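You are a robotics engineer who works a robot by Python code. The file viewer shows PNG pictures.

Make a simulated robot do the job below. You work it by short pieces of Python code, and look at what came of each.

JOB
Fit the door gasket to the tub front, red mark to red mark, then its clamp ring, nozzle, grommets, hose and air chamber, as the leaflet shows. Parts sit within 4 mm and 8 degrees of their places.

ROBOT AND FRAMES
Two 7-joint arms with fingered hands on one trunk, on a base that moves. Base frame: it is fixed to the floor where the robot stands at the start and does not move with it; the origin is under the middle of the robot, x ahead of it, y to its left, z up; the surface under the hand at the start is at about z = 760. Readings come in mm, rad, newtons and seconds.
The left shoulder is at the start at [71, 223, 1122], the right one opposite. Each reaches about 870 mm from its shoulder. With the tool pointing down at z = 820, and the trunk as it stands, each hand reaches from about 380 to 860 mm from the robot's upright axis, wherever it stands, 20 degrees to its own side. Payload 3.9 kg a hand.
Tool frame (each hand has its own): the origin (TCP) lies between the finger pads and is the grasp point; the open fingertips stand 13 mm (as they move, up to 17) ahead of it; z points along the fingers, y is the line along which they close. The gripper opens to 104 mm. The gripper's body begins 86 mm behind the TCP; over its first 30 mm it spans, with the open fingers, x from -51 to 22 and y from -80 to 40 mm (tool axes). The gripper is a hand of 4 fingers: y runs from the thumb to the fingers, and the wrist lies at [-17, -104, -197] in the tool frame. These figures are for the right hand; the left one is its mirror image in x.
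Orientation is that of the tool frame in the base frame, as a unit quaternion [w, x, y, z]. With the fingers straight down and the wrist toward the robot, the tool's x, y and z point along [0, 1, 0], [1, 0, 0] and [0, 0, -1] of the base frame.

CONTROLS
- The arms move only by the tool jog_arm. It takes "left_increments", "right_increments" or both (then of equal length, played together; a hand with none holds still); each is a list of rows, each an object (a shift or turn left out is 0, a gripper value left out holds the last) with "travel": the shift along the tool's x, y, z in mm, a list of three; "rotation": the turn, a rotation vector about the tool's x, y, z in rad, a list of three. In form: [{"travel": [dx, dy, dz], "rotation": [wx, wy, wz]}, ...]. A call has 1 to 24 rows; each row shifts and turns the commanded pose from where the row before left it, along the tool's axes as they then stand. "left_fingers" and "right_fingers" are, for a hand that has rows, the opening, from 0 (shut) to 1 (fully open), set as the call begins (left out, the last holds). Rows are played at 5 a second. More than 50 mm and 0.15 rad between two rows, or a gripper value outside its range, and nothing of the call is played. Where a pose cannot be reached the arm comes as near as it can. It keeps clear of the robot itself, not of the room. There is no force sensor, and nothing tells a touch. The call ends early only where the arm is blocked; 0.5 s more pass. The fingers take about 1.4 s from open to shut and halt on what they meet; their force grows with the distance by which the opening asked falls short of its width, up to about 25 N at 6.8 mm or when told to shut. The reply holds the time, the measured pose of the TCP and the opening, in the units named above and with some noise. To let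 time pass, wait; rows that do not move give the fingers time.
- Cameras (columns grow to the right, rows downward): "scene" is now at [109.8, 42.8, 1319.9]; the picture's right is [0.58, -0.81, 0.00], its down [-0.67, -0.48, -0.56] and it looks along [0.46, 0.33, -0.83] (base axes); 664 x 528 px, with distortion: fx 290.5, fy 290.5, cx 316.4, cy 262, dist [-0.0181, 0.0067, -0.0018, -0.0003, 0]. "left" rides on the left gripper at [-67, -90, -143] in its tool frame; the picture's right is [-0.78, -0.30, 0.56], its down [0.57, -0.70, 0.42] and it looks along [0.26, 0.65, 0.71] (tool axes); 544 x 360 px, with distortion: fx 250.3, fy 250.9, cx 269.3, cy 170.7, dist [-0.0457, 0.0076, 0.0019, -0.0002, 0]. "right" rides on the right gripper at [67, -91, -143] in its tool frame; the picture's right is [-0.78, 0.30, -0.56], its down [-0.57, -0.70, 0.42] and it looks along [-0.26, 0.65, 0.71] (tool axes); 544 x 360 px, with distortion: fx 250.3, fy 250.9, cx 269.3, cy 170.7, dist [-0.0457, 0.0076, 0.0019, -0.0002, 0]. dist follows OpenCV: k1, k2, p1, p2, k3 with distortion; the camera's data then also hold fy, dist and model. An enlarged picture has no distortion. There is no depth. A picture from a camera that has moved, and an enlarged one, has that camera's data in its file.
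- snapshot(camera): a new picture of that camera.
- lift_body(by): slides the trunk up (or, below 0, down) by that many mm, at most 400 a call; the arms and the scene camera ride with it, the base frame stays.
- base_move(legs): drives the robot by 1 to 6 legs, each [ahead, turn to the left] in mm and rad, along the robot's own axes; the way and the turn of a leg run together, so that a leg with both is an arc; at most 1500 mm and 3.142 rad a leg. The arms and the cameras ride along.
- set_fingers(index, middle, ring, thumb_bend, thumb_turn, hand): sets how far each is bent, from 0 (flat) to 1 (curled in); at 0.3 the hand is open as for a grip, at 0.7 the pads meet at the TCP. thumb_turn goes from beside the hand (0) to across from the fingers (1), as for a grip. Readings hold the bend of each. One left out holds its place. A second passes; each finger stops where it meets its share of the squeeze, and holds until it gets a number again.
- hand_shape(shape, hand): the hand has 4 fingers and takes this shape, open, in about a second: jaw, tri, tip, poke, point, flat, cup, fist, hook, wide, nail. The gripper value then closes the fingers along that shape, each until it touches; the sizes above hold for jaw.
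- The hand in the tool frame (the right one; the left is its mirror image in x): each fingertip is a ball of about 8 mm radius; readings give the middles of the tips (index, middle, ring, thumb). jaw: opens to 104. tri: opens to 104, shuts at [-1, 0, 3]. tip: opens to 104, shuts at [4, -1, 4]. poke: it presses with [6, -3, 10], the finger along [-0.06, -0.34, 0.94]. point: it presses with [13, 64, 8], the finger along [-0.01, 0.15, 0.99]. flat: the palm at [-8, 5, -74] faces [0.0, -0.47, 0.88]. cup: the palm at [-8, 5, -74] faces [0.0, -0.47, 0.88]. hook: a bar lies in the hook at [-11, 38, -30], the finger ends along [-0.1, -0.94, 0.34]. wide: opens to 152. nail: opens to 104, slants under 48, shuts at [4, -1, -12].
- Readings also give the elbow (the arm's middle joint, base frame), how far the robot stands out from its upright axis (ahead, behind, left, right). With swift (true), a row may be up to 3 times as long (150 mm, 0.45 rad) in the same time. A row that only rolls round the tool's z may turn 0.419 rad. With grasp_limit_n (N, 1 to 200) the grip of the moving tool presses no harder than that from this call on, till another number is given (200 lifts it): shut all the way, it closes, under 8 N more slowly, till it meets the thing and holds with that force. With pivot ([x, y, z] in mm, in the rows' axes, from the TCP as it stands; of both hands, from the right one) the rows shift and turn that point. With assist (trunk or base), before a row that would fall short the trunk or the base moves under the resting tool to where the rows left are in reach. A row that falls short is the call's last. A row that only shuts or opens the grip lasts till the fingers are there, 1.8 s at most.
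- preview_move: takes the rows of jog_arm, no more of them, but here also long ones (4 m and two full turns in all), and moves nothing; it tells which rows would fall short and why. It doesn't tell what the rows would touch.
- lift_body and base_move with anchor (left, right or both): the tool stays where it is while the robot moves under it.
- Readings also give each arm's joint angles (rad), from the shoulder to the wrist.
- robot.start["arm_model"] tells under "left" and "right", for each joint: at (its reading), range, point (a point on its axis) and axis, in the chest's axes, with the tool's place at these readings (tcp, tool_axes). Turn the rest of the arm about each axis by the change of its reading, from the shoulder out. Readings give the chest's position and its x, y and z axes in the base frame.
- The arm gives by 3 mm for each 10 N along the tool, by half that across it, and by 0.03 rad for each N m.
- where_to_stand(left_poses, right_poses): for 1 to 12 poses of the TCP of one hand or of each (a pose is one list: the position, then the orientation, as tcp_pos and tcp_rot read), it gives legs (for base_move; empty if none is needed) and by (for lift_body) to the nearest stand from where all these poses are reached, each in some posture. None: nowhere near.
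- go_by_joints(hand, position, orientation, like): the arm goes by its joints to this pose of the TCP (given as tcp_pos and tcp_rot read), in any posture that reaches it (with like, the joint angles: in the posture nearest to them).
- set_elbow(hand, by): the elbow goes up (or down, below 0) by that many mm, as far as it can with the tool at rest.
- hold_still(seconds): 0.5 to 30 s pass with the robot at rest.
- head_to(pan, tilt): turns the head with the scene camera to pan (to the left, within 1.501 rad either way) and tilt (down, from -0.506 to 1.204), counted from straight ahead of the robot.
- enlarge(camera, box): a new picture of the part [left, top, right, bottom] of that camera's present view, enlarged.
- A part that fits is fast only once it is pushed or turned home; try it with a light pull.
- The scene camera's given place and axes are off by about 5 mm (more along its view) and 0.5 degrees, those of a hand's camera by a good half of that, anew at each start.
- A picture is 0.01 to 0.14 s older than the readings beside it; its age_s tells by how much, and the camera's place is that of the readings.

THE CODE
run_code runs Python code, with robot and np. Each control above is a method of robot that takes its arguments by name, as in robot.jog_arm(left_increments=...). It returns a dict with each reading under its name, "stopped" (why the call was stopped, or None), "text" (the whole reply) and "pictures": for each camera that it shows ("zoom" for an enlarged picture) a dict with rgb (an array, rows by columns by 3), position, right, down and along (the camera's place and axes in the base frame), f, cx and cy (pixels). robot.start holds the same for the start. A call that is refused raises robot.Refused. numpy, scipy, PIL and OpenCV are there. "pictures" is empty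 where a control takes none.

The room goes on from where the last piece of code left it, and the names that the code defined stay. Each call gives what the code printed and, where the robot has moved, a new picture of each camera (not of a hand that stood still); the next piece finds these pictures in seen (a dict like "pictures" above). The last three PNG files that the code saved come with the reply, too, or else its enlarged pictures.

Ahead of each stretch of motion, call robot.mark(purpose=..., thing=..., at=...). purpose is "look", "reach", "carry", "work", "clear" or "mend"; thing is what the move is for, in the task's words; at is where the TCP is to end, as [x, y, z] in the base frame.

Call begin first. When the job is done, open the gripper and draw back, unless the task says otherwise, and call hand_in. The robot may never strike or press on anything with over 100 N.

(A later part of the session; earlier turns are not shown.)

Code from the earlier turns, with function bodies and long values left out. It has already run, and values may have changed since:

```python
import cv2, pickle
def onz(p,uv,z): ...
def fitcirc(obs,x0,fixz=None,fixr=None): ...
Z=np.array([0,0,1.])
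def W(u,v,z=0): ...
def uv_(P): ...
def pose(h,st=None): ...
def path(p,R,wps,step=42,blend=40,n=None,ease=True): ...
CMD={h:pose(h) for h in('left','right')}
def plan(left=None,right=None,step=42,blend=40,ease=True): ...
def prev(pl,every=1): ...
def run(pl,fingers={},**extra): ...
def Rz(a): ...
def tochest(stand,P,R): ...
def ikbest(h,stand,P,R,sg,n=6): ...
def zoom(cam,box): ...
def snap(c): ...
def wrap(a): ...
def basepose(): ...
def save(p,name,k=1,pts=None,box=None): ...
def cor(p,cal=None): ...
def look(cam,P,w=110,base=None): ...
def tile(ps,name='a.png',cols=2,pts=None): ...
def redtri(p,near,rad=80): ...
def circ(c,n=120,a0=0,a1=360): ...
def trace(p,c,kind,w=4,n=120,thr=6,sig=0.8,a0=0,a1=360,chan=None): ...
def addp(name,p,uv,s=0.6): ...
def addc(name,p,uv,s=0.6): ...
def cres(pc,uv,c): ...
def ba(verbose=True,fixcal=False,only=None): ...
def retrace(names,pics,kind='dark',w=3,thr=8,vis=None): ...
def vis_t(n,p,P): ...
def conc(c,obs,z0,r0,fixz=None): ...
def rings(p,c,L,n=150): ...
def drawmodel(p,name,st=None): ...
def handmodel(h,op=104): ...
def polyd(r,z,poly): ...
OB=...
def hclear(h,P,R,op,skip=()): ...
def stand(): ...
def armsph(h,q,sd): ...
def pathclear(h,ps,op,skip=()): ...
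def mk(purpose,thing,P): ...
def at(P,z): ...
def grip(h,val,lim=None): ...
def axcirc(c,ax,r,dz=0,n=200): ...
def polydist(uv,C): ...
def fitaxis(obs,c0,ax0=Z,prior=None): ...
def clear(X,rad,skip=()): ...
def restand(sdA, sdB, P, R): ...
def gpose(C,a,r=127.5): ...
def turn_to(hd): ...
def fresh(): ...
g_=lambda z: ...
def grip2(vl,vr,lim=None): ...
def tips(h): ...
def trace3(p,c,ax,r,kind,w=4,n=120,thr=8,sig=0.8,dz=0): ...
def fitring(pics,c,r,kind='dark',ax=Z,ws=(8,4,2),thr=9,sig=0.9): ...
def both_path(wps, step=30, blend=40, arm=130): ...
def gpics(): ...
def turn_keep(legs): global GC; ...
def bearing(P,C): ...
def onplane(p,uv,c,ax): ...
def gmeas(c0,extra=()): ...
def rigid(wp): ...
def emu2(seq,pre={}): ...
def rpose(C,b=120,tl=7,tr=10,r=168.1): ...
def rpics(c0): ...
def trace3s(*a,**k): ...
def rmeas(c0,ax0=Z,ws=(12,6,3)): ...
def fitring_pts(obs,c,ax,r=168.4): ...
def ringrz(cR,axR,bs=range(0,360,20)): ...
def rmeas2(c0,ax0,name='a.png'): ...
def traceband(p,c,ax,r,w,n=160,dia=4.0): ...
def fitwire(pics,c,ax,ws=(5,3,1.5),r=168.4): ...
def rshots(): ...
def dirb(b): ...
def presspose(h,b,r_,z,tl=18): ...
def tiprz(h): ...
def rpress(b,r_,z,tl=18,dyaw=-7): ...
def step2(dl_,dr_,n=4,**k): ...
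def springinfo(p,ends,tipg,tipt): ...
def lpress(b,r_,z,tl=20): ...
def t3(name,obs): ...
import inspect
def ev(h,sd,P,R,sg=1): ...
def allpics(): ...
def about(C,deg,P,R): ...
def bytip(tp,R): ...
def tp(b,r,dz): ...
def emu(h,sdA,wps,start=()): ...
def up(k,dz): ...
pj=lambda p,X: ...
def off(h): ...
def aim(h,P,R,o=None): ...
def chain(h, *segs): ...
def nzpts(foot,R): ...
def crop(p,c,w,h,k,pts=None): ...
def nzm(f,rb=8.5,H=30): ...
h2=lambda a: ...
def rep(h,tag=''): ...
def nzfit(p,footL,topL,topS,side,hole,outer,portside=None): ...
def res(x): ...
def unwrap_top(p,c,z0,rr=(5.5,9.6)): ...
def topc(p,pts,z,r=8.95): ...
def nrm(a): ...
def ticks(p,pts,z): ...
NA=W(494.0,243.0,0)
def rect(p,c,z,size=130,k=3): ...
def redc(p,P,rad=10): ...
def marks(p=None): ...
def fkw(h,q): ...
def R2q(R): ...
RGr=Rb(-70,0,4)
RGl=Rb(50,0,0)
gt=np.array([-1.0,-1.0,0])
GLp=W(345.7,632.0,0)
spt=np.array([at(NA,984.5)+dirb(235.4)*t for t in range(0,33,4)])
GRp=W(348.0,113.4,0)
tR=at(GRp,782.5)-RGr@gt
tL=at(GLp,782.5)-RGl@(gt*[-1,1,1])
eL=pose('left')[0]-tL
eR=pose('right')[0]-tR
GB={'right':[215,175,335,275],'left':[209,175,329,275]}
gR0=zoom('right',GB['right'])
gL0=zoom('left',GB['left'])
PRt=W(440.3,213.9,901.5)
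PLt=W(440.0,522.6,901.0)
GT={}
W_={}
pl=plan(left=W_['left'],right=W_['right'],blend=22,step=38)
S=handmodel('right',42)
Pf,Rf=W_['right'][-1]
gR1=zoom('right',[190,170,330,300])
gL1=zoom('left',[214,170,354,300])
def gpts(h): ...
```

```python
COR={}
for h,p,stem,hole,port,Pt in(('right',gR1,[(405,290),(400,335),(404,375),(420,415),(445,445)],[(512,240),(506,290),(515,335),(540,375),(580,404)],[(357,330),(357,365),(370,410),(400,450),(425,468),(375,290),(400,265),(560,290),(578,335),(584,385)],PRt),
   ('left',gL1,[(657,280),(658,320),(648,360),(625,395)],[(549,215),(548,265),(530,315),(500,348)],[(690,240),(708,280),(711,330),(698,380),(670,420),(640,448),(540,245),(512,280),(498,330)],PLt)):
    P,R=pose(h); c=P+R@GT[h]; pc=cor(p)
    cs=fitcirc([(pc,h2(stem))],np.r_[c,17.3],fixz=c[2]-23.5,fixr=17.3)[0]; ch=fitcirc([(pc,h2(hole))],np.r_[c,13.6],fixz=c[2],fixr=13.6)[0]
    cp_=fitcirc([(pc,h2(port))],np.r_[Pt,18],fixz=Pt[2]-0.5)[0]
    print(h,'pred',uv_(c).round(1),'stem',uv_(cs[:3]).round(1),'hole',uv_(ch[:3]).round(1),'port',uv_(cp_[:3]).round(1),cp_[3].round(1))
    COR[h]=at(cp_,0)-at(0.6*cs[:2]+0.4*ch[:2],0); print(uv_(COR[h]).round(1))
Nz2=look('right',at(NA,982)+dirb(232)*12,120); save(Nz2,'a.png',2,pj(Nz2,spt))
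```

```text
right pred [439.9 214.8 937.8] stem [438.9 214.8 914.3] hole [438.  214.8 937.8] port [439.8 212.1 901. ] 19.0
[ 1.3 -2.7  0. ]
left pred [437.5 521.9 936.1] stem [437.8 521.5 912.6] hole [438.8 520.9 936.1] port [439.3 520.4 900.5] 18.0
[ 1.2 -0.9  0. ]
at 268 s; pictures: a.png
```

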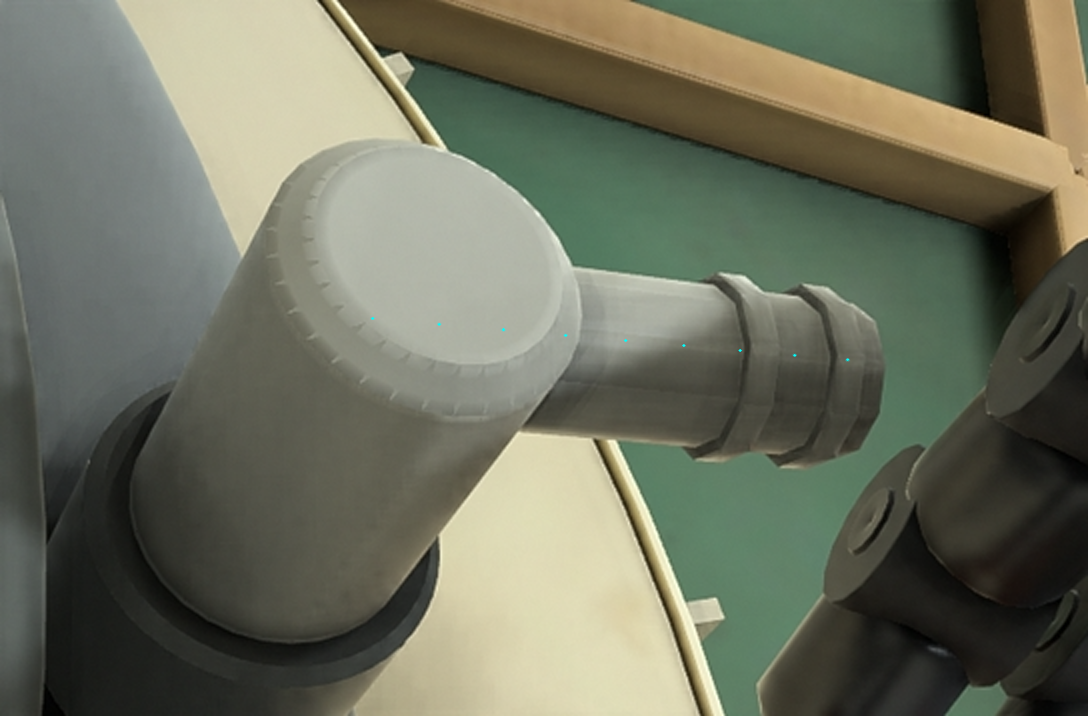

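```python
COR['right']=W(1.2,-2.3); OF={h:off(h) for h in COR}; pl={}
for h,dz in(('right',12.3),('left',11.1)):
    P0,R0=CMD[h]; d=COR[h]
    pl[h]=[(P0+d*0.8-Z*dz*0.4,R0),(P0+d-Z*dz*0.75,R0),(P0+d-Z*(dz-0.5),R0),(P0+d-Z*(dz+2),R0),(P0+d-Z*(dz+5),R0)]
r=run(pl)
for h in COR: rep(h,h); print('  d err',uv_(off(h)-OF[h]).round(1))
gR2=zoom('right',[200,185,320,285]); gL2=zoom('left',[224,175,344,275]); save(gR2,'a.png',2); save(gL2,'b.png',2)
```

```text
right tcp [443.  211.3 922.4] err [-0.6  1.   3.6] 0.004 w 39.7 [[8.1, 25.5, 4.6], [-11.4, 24.9, 2.1], [-29.4, -4.0, -63.9], [-0.3, -30.7, 2.6]] None
  d err [ 0.4 -0.4  2.9]
left tcp [441.8 523.  920.9] err [-0.6 -0.7 -0.5] 0.003 w 38.0 [[-9.0, 25.9, 4.3], [11.4, 26.2, 3.9], [29.9, -4.7, -63.4], [1.1, -30.6, 2.1]] None
  d err [-0.4  1.2  0.3]
at 269 s; pictures: scene, right, left, a.png, b.png
```

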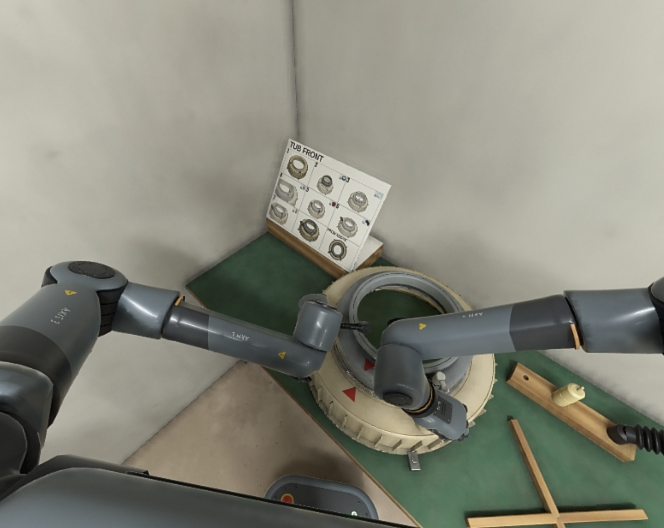

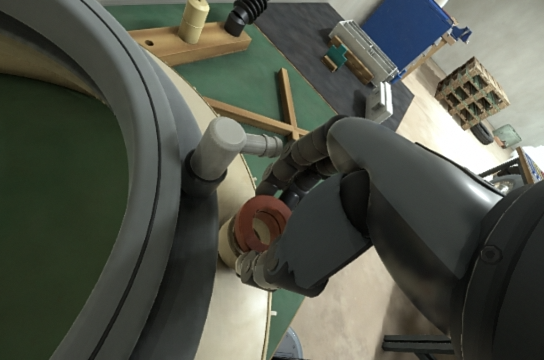

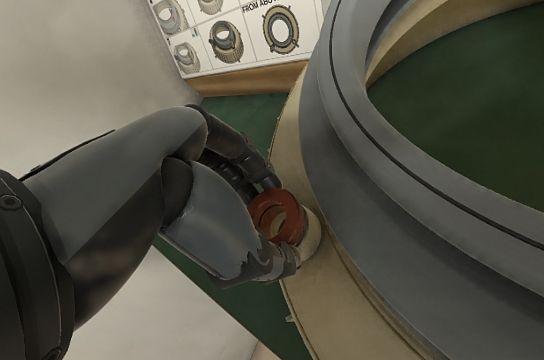

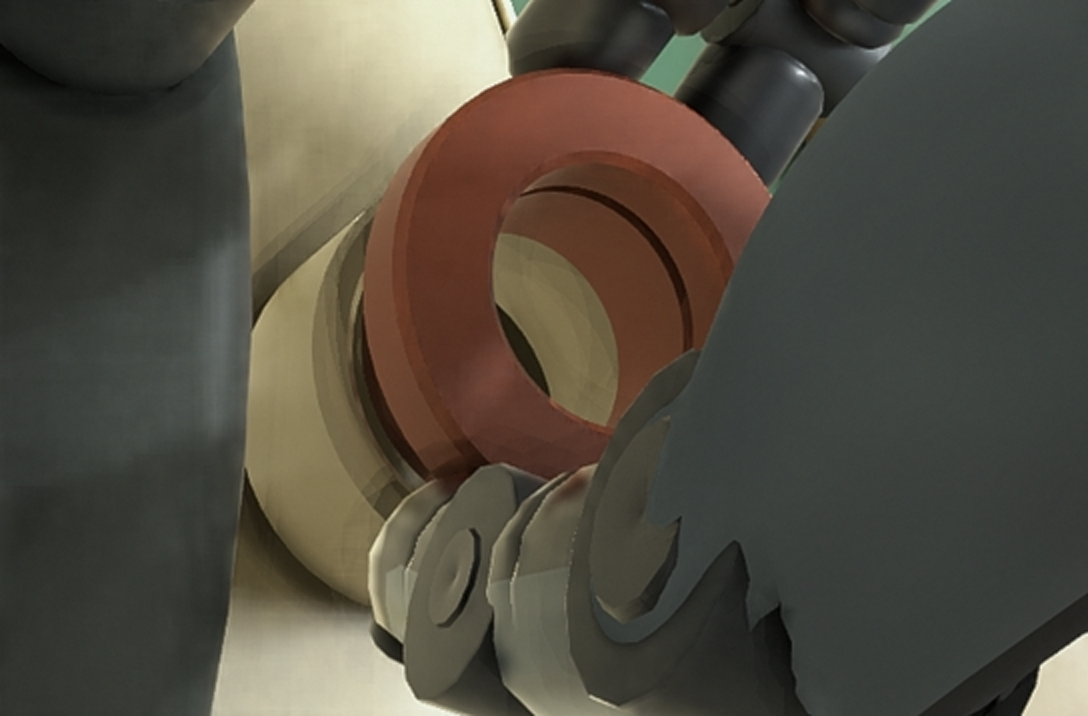

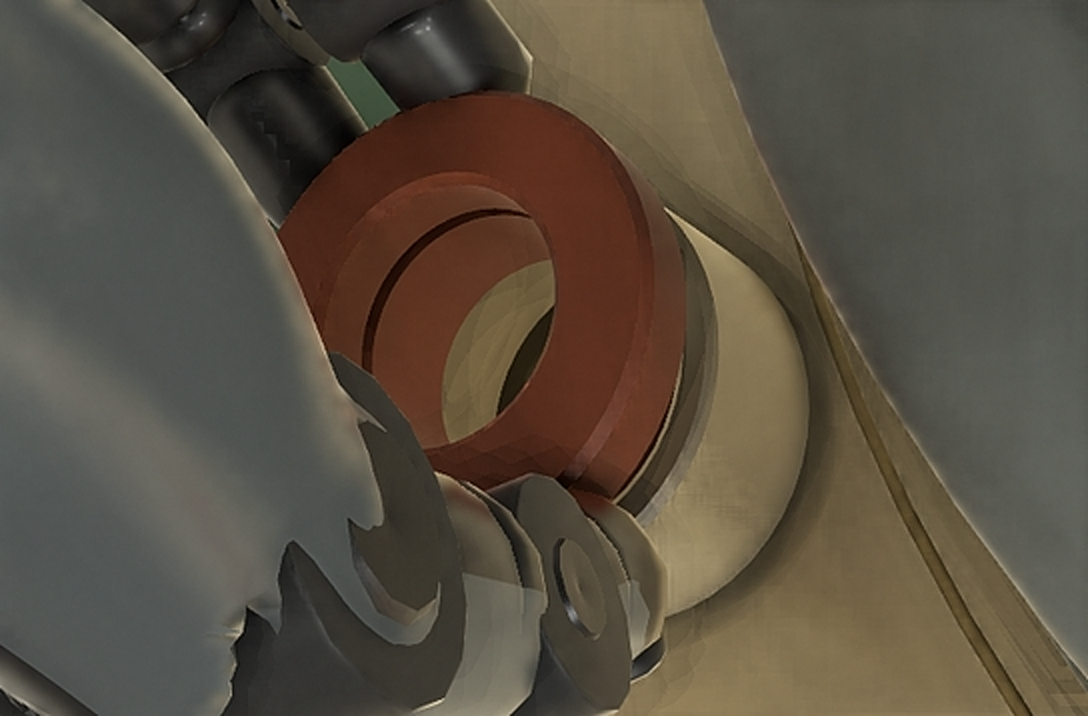

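```python
P0,R0=CMD['right']; d=W(0.0,1.6); Pl0,Rl0=CMD['left']
pl={'right':[(P0+d*0.5+Z*2.5,R0),(P0+d+Z*2.2,R0),(P0+d,R0),(P0+d-Z*2,R0),(P0+d-Z*4,R0)],'left':[(Pl0-Z*z+W(-0.2,0.6),Rl0) for z in(2,4,6,8,10)]}
r=run(pl)
for h in COR: rep(h,h); print('  d err',uv_(off(h)-OF[h]).round(1))
gR2=zoom('right',[200,185,320,285]); gL2=zoom('left',[224,175,344,275]); tile([gR2,gL2],'a.png')
```

```text
right tcp [442.4 212.3 916.8] err [-1.2  0.5  2. ] 0.004 w 39.7 [[8.1, 25.5, 4.6], [-11.5, 26.7, 2.5], [-29.4, -4.0, -63.9], [-0.3, -30.7, 2.6]] None
  d err [-0.2 -1.   1.3]
left tcp [441.5 522.8 911.7] err [-0.6 -1.5  0.3] 0.004 w 38.1 [[-9.0, 25.9, 4.3], [11.4, 26.2, 3.9], [29.9, -4.7, -63.4], [-1.1, -30.9, 2.6]] None
  d err [-0.4  0.4  1.1]
at 271 s; pictures: scene, right, left, a.png
```

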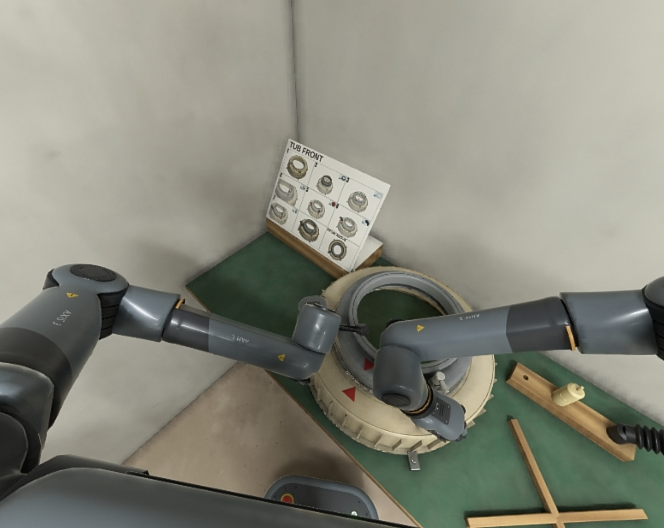

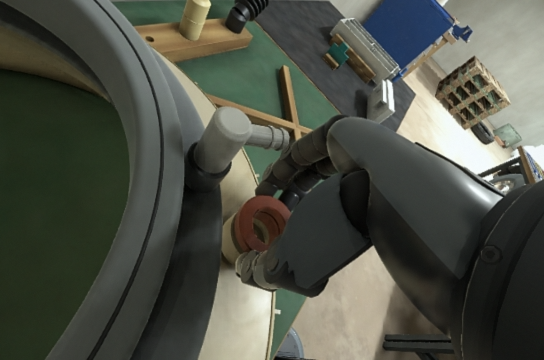

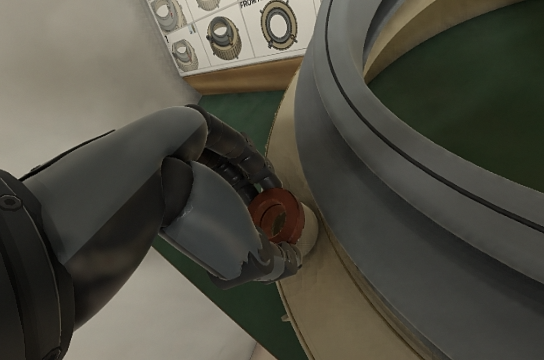

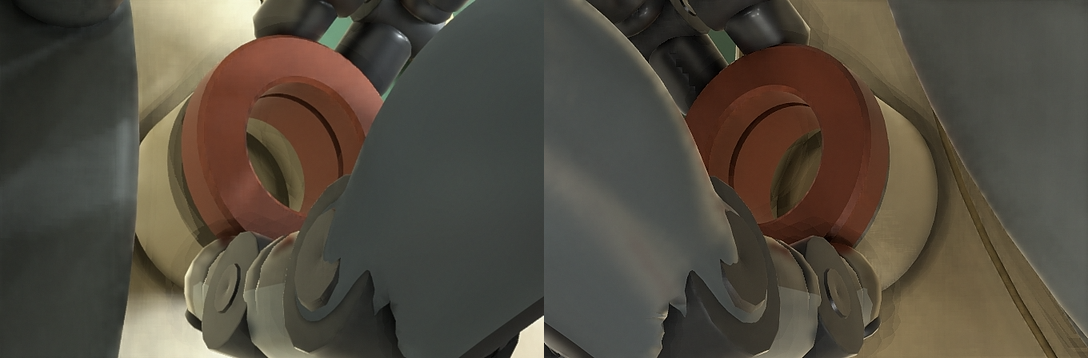

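```python
mk('work','grommets',PRt+Z*7)
r=step2(-Z*7,-Z*13,n=5)
for h in COR: rep(h,h); print('  d err',uv_(off(h)-OF[h]).round(1))
BR=[205,195,300,270]; BL=[240,185,335,260]
KR=[zoom('right',BR)]; KL=[zoom('left',BL)]; tile(KR+KL,'a.png')
```

```text
right tcp [442.8 213.1 908.6] err [-0.8  1.2  6.8] 0.009 w 40.2 [[8.7, 25.8, 4.3], [-11.5, 26.7, 2.5], [-29.4, -4.0, -63.9], [-0.3, -30.7, 2.6]] None
  d err [ 0.2 -0.2  6.1]
left tcp [441.8 522.2 910.5] err [-0.4 -2.1  6.1] 0.007 w 38.7 [[-9.0, 25.9, 4.3], [11.4, 26.2, 3.9], [29.9, -4.7, -63.4], [-1.1, -30.9, 2.6]] None
  d err [-0.1 -0.2  6.9]
at 272 s; pictures: scene, right, a.png
```

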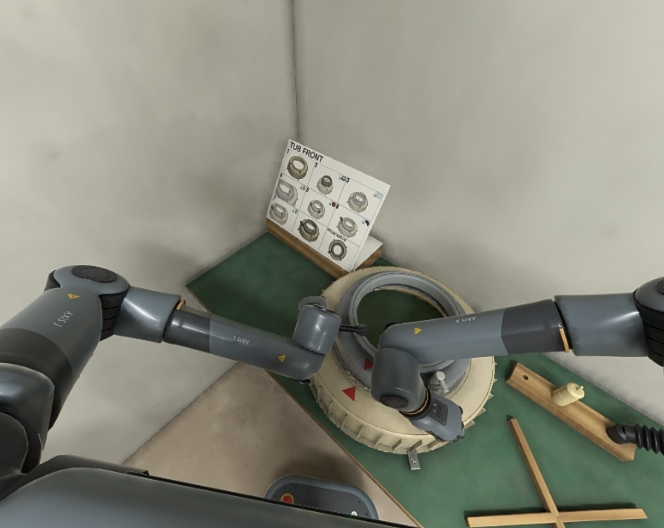

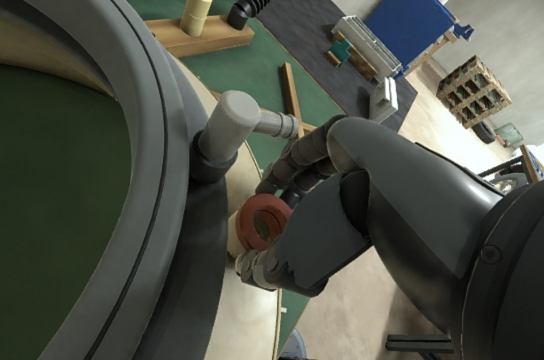

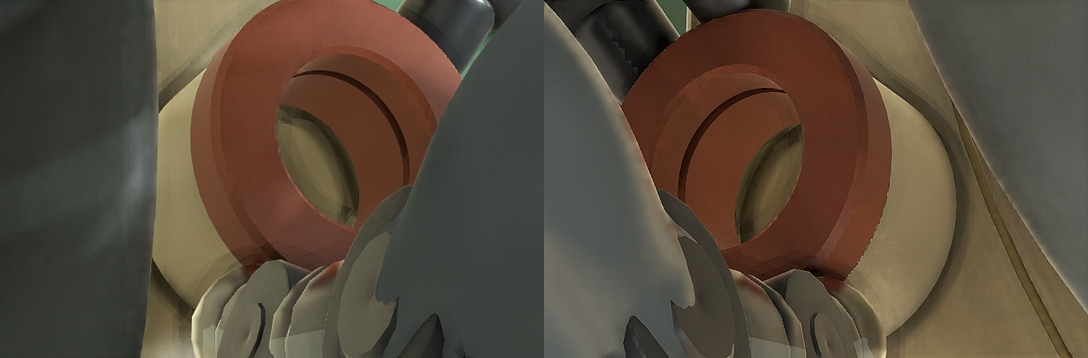

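```python
r=step2(Z*8.6,Z*8.0,n=4)
for h in COR: rep(h,h); print('  d err',uv_(off(h)-OF[h]).round(1))
KR.append(zoom('right',BR)); KL.append(zoom('left',BL)); tile([KR[0],KL[0],KR[1],KL[1]],'a.png')
def shift(a,b,box):
    g=lambda p:cv2.GaussianBlur(p['rgb'].astype(np.float32).mean(2),(0,0),1)
    def e(x): return cv2.magnitude(cv2.Sobel(x,cv2.CV_32F,1,0),cv2.Sobel(x,cv2.CV_32F,0,1))
    A,B=e(g(a)),e(g(b)); x0,y0,x1,y1=box; m=cv2.matchTemplate(B,A[y0:y1,x0:x1],cv2.TM_CCOEFF_NORMED); _,v,_,l=cv2.minMaxLoc(m); return (l[0]-x0,l[1]-y0,round(v,2))
print('R grommet',shift(KR[0],KR[1],(270,30,400,100)),'port',shift(KR[0],KR[1],(150,60,195,120)),'floor',shift(KR[0],KR[1],(300,130,355,200)))
print('L grommet',shift(KL[0],KL[1],(130,50,260,120)),'port',shift(KL[0],KL[1],(360,80,440,300)))
```

```text
right tcp [442.5 212.8 909.9] err [-1.1  0.9  0.1] 0.002 w 39.8 [[8.7, 25.8, 4.3], [-11.5, 25.7, 4.9], [-29.4, -4.0, -63.9], [-0.3, -30.7, 2.6]] None
  d err [-0.  -0.5 -0.6]
left tcp [440.4 523.2 912.8] err [-1.8 -1.  -0.2] 0.004 w 38.4 [[-9.0, 25.9, 4.3], [11.4, 26.2, 3.9], [29.9, -4.7, -63.4], [-1.1, -30.9, 2.6]] None
  d err [-1.5  0.8  0.6]
R grommet (-4, 5, 0.91) port (-6, 7, 0.9) floor (-7, 5, 0.83)
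L grommet (4, 2, 0.95) port (4, 2, 0.92)
at 273 s; pictures: scene, a.png
```

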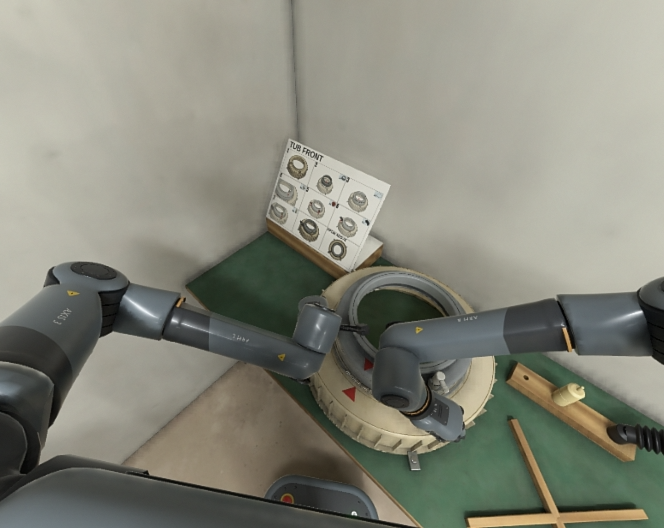

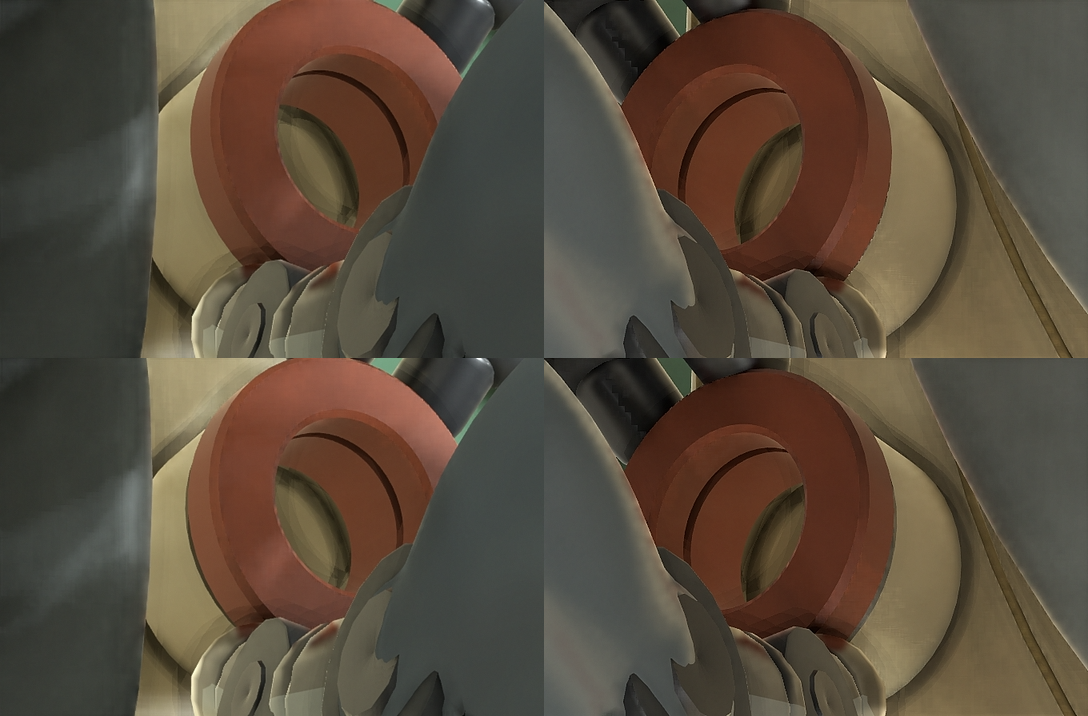

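```python
r=step2(Z*1.3,Z*1.5,n=1)
for h in COR: rep(h,h); print('  d err',uv_(off(h)-OF[h]).round(1))
KR.append(zoom('right',BR)); KL.append(zoom('left',BL)); tile([KR[1],KL[1],KR[2],KL[2]],'a.png')
print('R grommet',shift(KR[1],KR[2],(270,30,400,100)),'port',shift(KR[1],KR[2],(140,60,185,120)),'floor',shift(KR[1],KR[2],(295,135,345,200)))
print('L grommet',shift(KL[1],KL[2],(130,50,260,120)),'port',shift(KL[1],KL[2],(365,80,440,300)))
```

```text
right tcp [442.5 211.7 911.9] err [-1.2 -0.2  0.6] 0.002 w 39.8 [[8.7, 25.8, 4.3], [-11.5, 25.7, 4.9], [-29.4, -4.0, -63.9], [-0.3, -30.7, 2.6]] None
  d err [-0.1 -1.6 -0.1]
left tcp [442.8 522.7 912.3] err [ 0.7 -1.6 -2. ] 0.003 w 37.4 [[-9.0, 25.9, 4.3], [11.4, 26.2, 3.9], [29.9, -4.7, -63.4], [0.0, -31.6, 3.0]] None
  d err [ 0.9  0.3 -1.2]
R grommet (0, 0, 0.98) port (-4, 6, 0.97) floor (-5, 2, 0.56)
L grommet (-1, 3, 0.92) port (2, 4, 0.97)
at 274 s; pictures: scene, a.png
```

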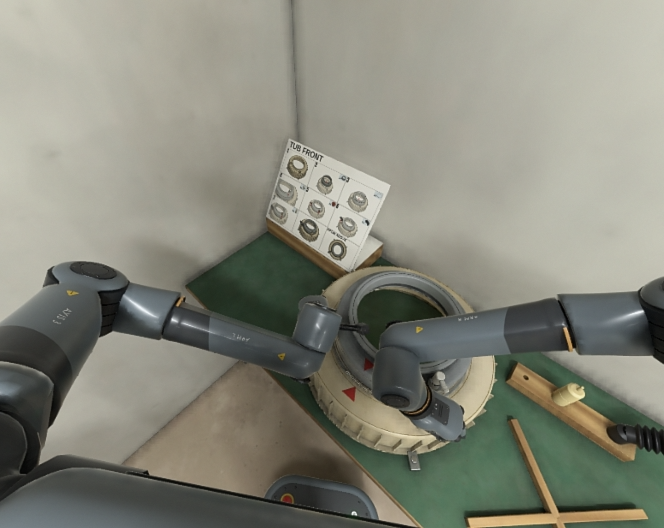

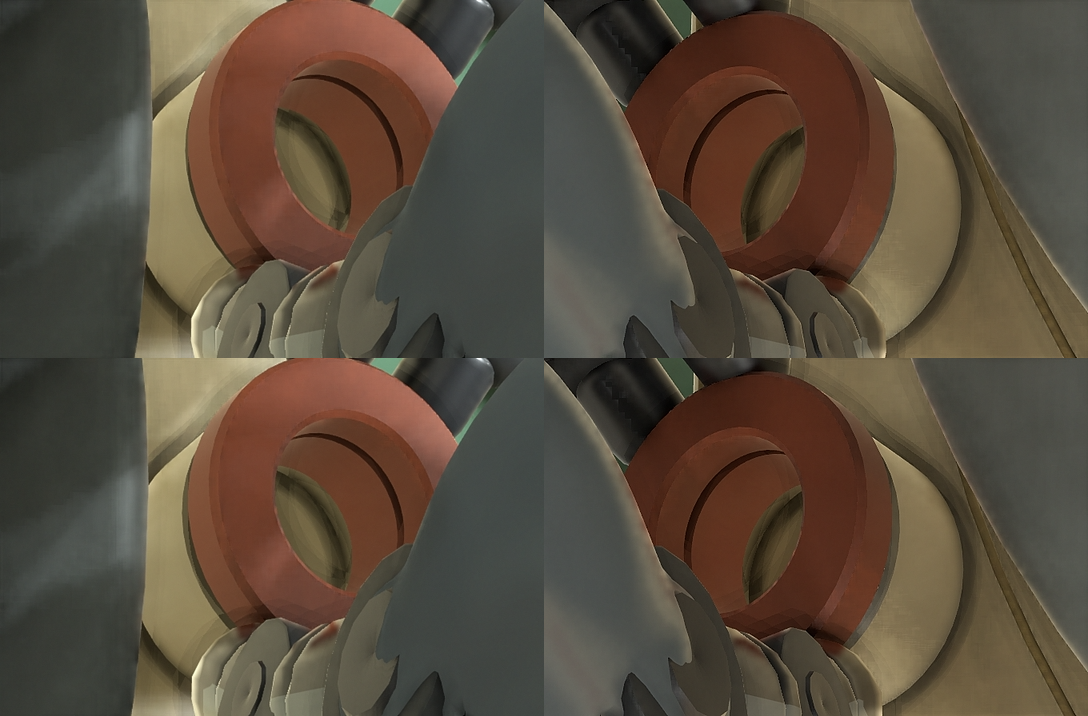

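```python
r=step2(-Z*3,-Z*3,n=1)
r=grip2(0.5,0.5); 
for h in COR: rep(h,h)
KR.append(zoom('right',BR)); KL.append(zoom('left',BL))
CEN={'right':W(440.5,213.3,0),'left':W(440.0,522.0,0)}
pl={}
for h,sx in(('right',-1),('left',1)):
    P0,R0=CMD[h]; o=off(h); tg=at(CEN[h],928)-R0@np.array([0.5*sx,-1.0,0])-o
    pl[h]=[(at(P0,P0[2]+10),R0),(tg,R0)]
r=run(pl)
r=grip2(0.2,0.2,200)
for h in COR: rep(h,h); print(np.hypot(*(tips(h)[[0,1,3]]-CEN[h])[:,:2].T).round(1),tips(h)[[0,1,3],2].round(1))
KR.append(zoom('right',[190,185,310,285])); KL.append(zoom('left',[234,175,354,275])); tile([KR[3],KL[3],KR[4],KL[4]],'a.png')
```

```text
right tcp [443.  212.4 909.5] err [-0.6  0.5  1.2] 0.002 w 51.8 [[10.0, 34.3, 3.4], [-10.7, 32.7, 3.8], [-29.7, -7.6, -55.1], [-0.2, -35.1, 3.1]] None
left tcp [442.1 525.4 911. ] err [-0.   1.1 -0.3] 0.005 w 52.5 [[-9.9, 33.6, 3.2], [11.1, 32.8, 4.2], [29.8, -6.4, -55.8], [-0.3, -35.0, 3.6]] None
right tcp [441.5 212.9 927.1] err [-0.4  0.9  0.2] 0.002 w 19.7 [[8.3, 16.0, 4.2], [-10.7, 16.1, 2.3], [-30.1, -7.0, -54.8], [1.2, -15.6, 1.6]] None
[19.2 19.4 15.1] [923.5 924.  925.6]
left tcp [439.9 520.2 930.2] err [-1.2 -1.1  1.9] 0.005 w 18.8 [[-7.1, 17.7, 3.5], [10.8, 17.4, 4.4], [30.7, -6.6, -53.6], [-0.9, -19.2, 3.9]] None
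[18.2 18.7 20.7] [926.7 925.9 926.2]
at 278 s; pictures: scene, right, left, a.png
```

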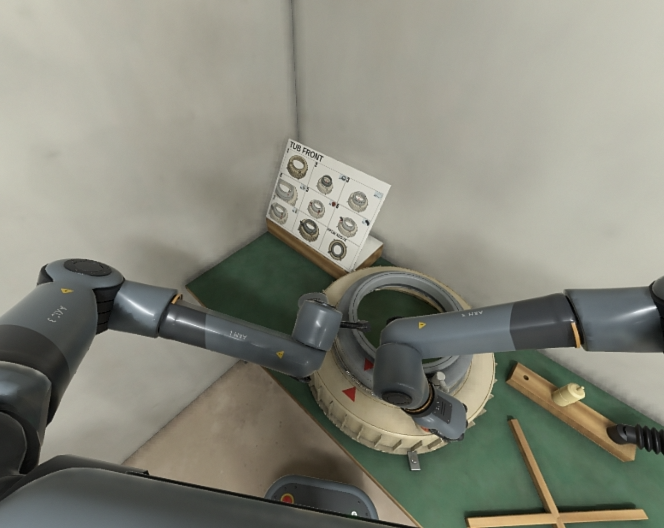

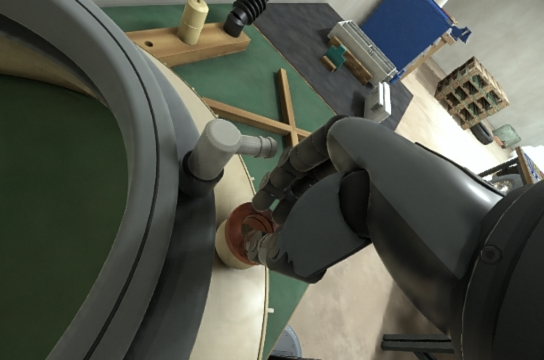

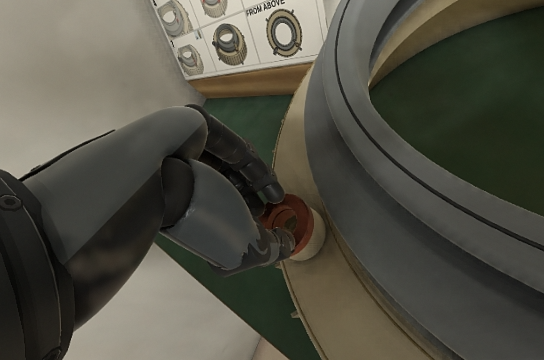

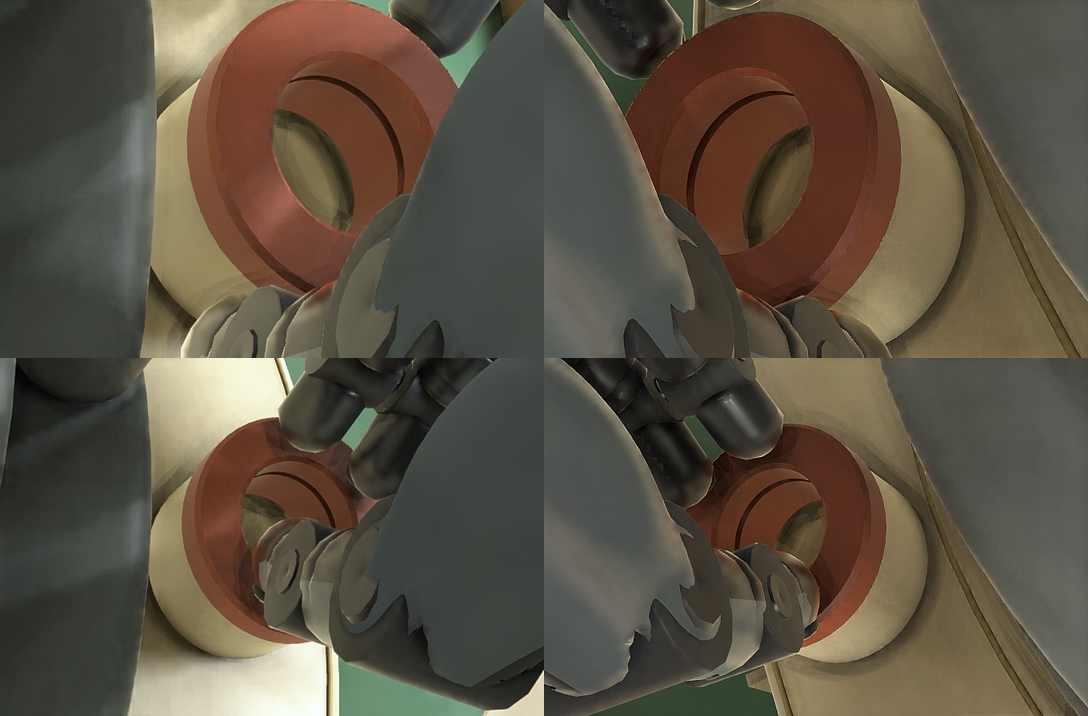

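```python
OF={h:off(h) for h in COR}; pl={}
for h,d,dz in(('right',np.array([0,-2,0.]),14.5),('left',np.array([0,1,0.]),16.5)):
    P0,R0=CMD[h]; d=at(R0@d,0); pl[h]=[(P0+d-Z*dz*f,R0) for f in(0.1,0.3,0.5,0.7,0.88,1,1)]
r=run(pl)
for h in COR: rep(h,h); print('  d err',uv_(off(h)-OF[h]).round(1),np.hypot(*(tips(h)[[0,1,3]]-CEN[h])[:,:2].T).round(1),tips(h)[[0,1,3],2].round(1))
KR.append(zoom('right',[190,185,310,285])); KL.append(zoom('left',[234,175,354,275])); tile([KR[4],KL[4],KR[5],KL[5]],'a.png')
```

```text
right tcp [439.4 212.9 924.5] err [-1.9 -1.  12.1] 0.008 w 19.9 [[8.3, 17.5, 3.7], [-11.0, 16.6, 3.3], [-29.4, -6.8, -54.4], [1.4, -16.9, 2.8]] None
  d err [-1.5 -1.9 11.9] [18.9 20.4 16.9] [921.5 920.4 921.8]
left tcp [443.8 521.7 925.2] err [ 2.1 -0.4 13.4] 0.01 w 22.1 [[-7.1, 17.7, 3.5], [11.2, 17.4, 3.4], [29.5, -6.6, -57.2], [1.3, -20.6, 2.3]] None
  d err [ 3.3  0.8 11.5] [22.5 21.3 18.4] [921.9 921.9 922.7]
at 280 s; pictures: scene, left, a.png
```

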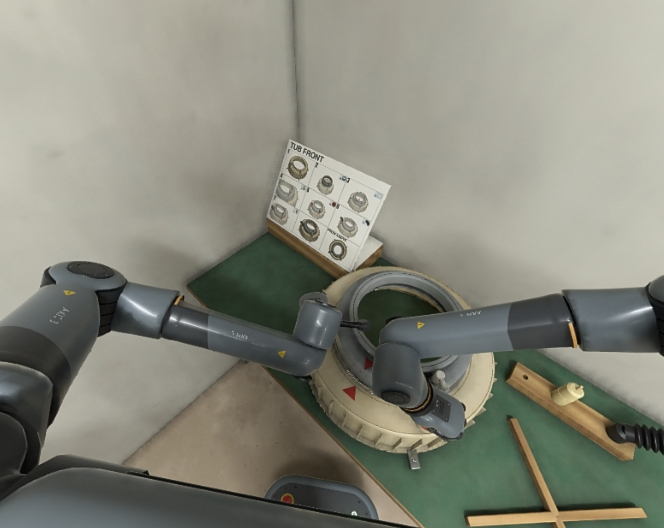

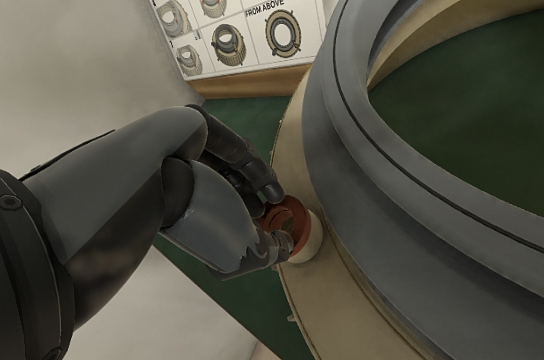

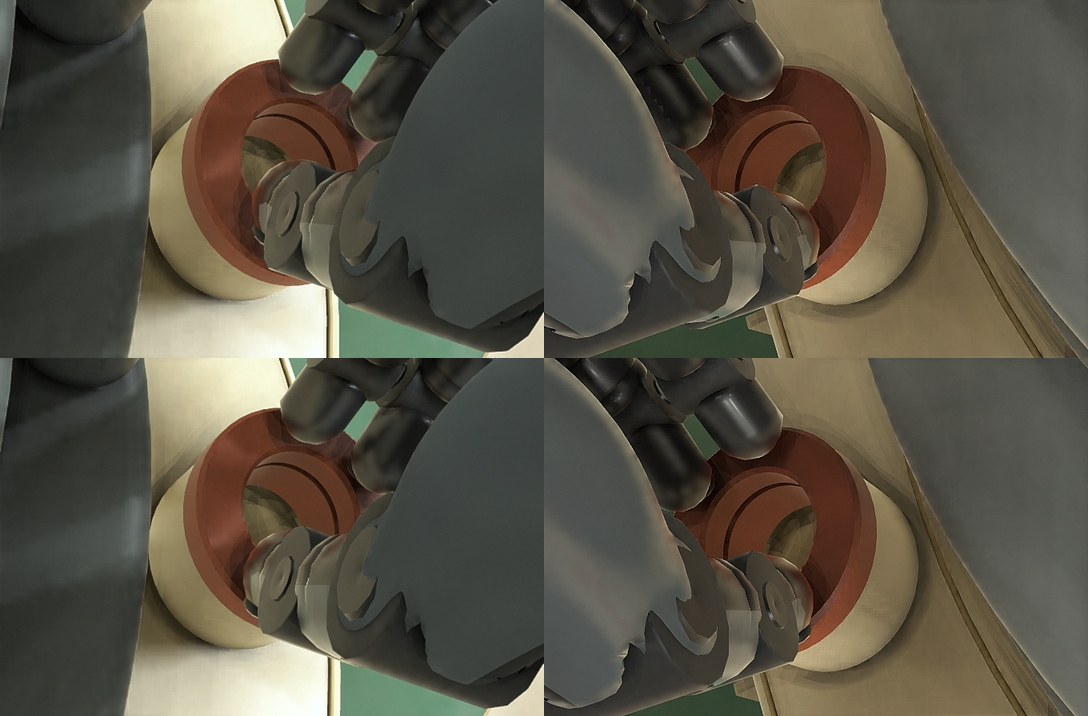

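```python
r=step2(Z*16,Z*15.5,n=3); r=grip2(0.5,0.5)
TG={'right':W(442.6,212.7,910.5),'left':W(441.6,522.8,911.5)}; pl={}
for h in COR:
    P0,R0=CMD[h]; tg=TG[h]-off(h); pl[h]=[(at(tg,P0[2]-5),R0),(tg+Z*4,R0),(tg,R0)]
r=run(pl)
for h in COR: rep(h,h)
OF={h:off(h) for h in COR}; QR=[zoom('right',BR)]; QL=[zoom('left',BL)]
r=grip2(0,0,9)
for h in COR: rep(h,h); print('  d err',uv_(off(h)-OF[h]).round(1))
QR.append(zoom('right',BR)); QL.append(zoom('left',BL))
r=step2(Z*1.8,Z*1.8,n=1)
for h in COR: rep(h,h); print('  d err',uv_(off(h)-OF[h]).round(1))
QR.append(zoom('right',BR)); QL.append(zoom('left',BL))
def cmp(i,j):
    print('R grommet',shift(QR[i],QR[j],(270,30,400,100)),'port',shift(QR[i],QR[j],(140,60,190,120)))
    print('L grommet',shift(QL[i],QL[j],(130,50,260,120)),'port',shift(QL[i],QL[j],(372,80,440,300)))
cmp(0,1); cmp(1,2); tile([QR[0],QL[0],QR[1],QL[1],QR[2],QL[2]],'a.png')
```

```text
right tcp [441.9 210.6 911.6] err [-2.5 -1.6  2.3] 0.001 w 50.2 [[10.2, 33.1, 4.0], [-10.6, 33.1, 4.3], [-29.4, -6.8, -54.4], [0.2, -35.0, 2.9]] None
left tcp [442.7 522.  912.4] err [ 1.5 -1.2  0.2] 0.004 w 51.3 [[-10.1, 33.1, 4.4], [10.8, 33.5, 3.8], [29.4, -7.0, -53.8], [0.2, -34.2, 3.1]] None
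right tcp [441.8 210.8 911.9] err [-2.6 -1.4  2.6] 0.002 w 39.7 [[9.4, 25.5, 4.2], [-10.3, 26.3, 3.5], [-29.8, -7.2, -55.8], [-0.1, -31.9, 3.0]] None
  d err [-0.1  0.2  0.3]
left tcp [442.5 522.  912.3] err [ 1.3 -1.1  0.1] 0.004 w 40.5 [[-8.7, 25.5, 4.6], [10.7, 26.4, 4.3], [29.4, -7.0, -53.8], [-0.3, -32.3, 3.5]] None
  d err [-0.2  0.  -0.1]
right tcp [443.2 211.4 912.1] err [-1.2 -0.8  1. ] 0.002 w 39.5 [[9.1, 25.5, 4.1], [-10.3, 26.3, 3.5], [-30.3, -6.9, -61.8], [-0.1, -31.9, 3.0]] None
  d err [ 1.3  0.8 -1.3]
left tcp [441.9 524.  913.6] err [ 0.7  0.9 -0.4] 0.004 w 38.5 [[-8.2, 25.9, 4.2], [10.7, 26.4, 4.3], [29.8, -7.2, -61.5], [0.2, -31.3, 3.1]] None
  d err [-0.8  2.  -0.6]
R grommet (-1, -1, 0.96) port (0, 0, 0.97)
L grommet (-1, 2, 0.87) port (0, -1, 0.97)
R grommet (1, 2, 0.91) port (-1, 7, 0.94)
L grommet (-1, -1, 0.97) port (1, 0, 0.98)
at 285 s; pictures: scene, right, left, a.png
```

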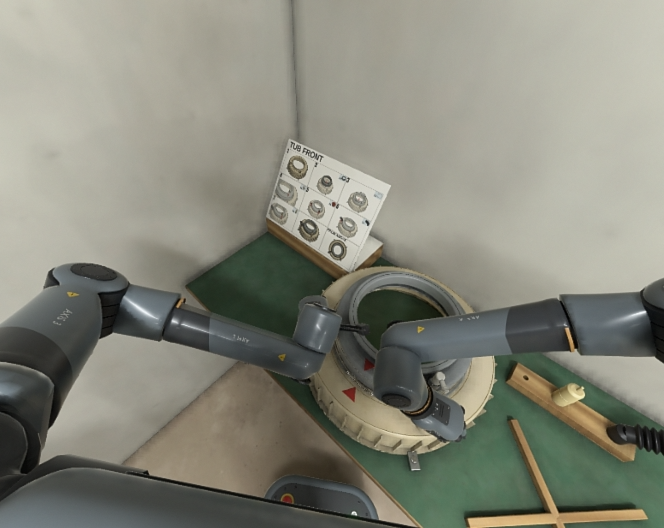

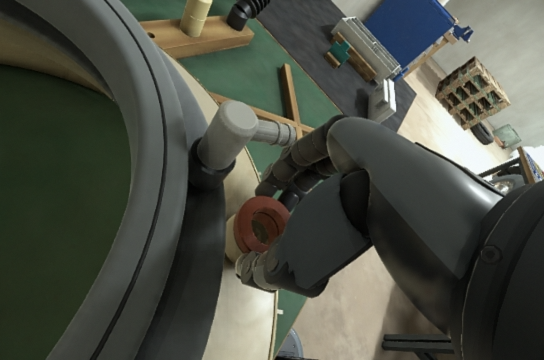

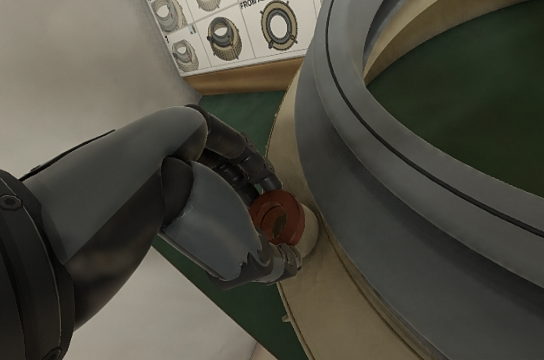

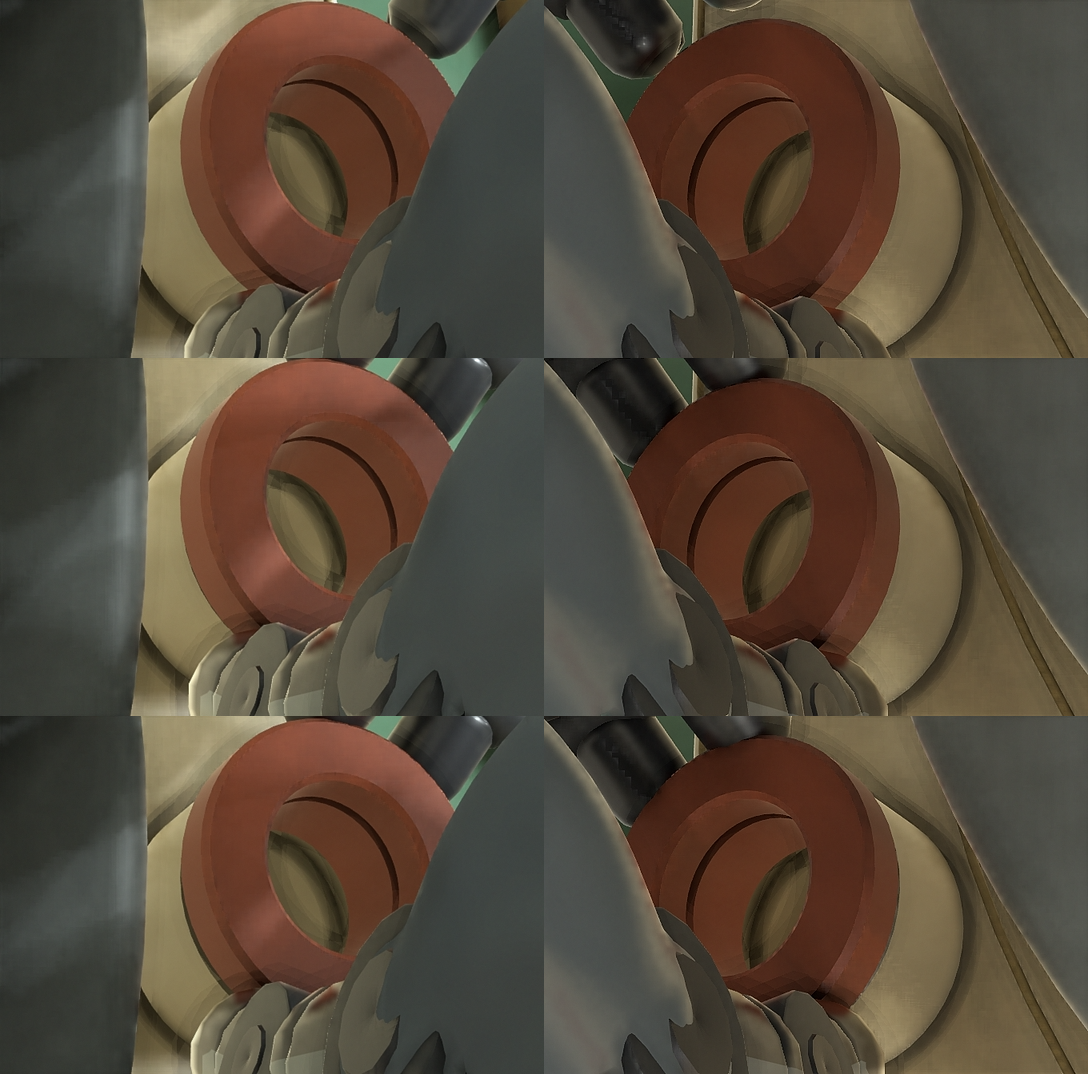

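```python
for k in range(3):
    r=step2(Z*0.9,Z*0.9,n=1)
    print(k,[ (h,uv_(off(h)-OF[h]).round(1).tolist()) for h in COR])
    QR.append(zoom('right',BR)); QL.append(zoom('left',BL)); cmp(1,len(QR)-1)
tile([QR[3],QL[3],QR[4],QL[4],QR[5],QL[5]],'a.png')
```

```text
0 [('right', [0.6, 1.8, -1.9]), ('left', [-0.7, 1.2, -0.5])]
R grommet (0, 2, 0.91) port (0, 4, 0.83)
L grommet (-1, -1, 0.94) port (4, 2, 0.92)
1 [('right', [0.7, 0.1, -0.2]), ('left', [-0.5, 1.3, -1.0])]
R grommet (0, 4, 0.89) port (-3, 7, 0.8)
L grommet (-1, 0, 0.94) port (6, 4, 0.89)
2 [('right', [1.6, 1.0, -1.3]), ('left', [-0.4, 1.7, -0.4])]
R grommet (0, 2, 0.91) port (-4, 8, 0.79)
L grommet (-1, 0, 0.97) port (10, 8, 0.85)
at 287 s; pictures: scene, left, a.png
```

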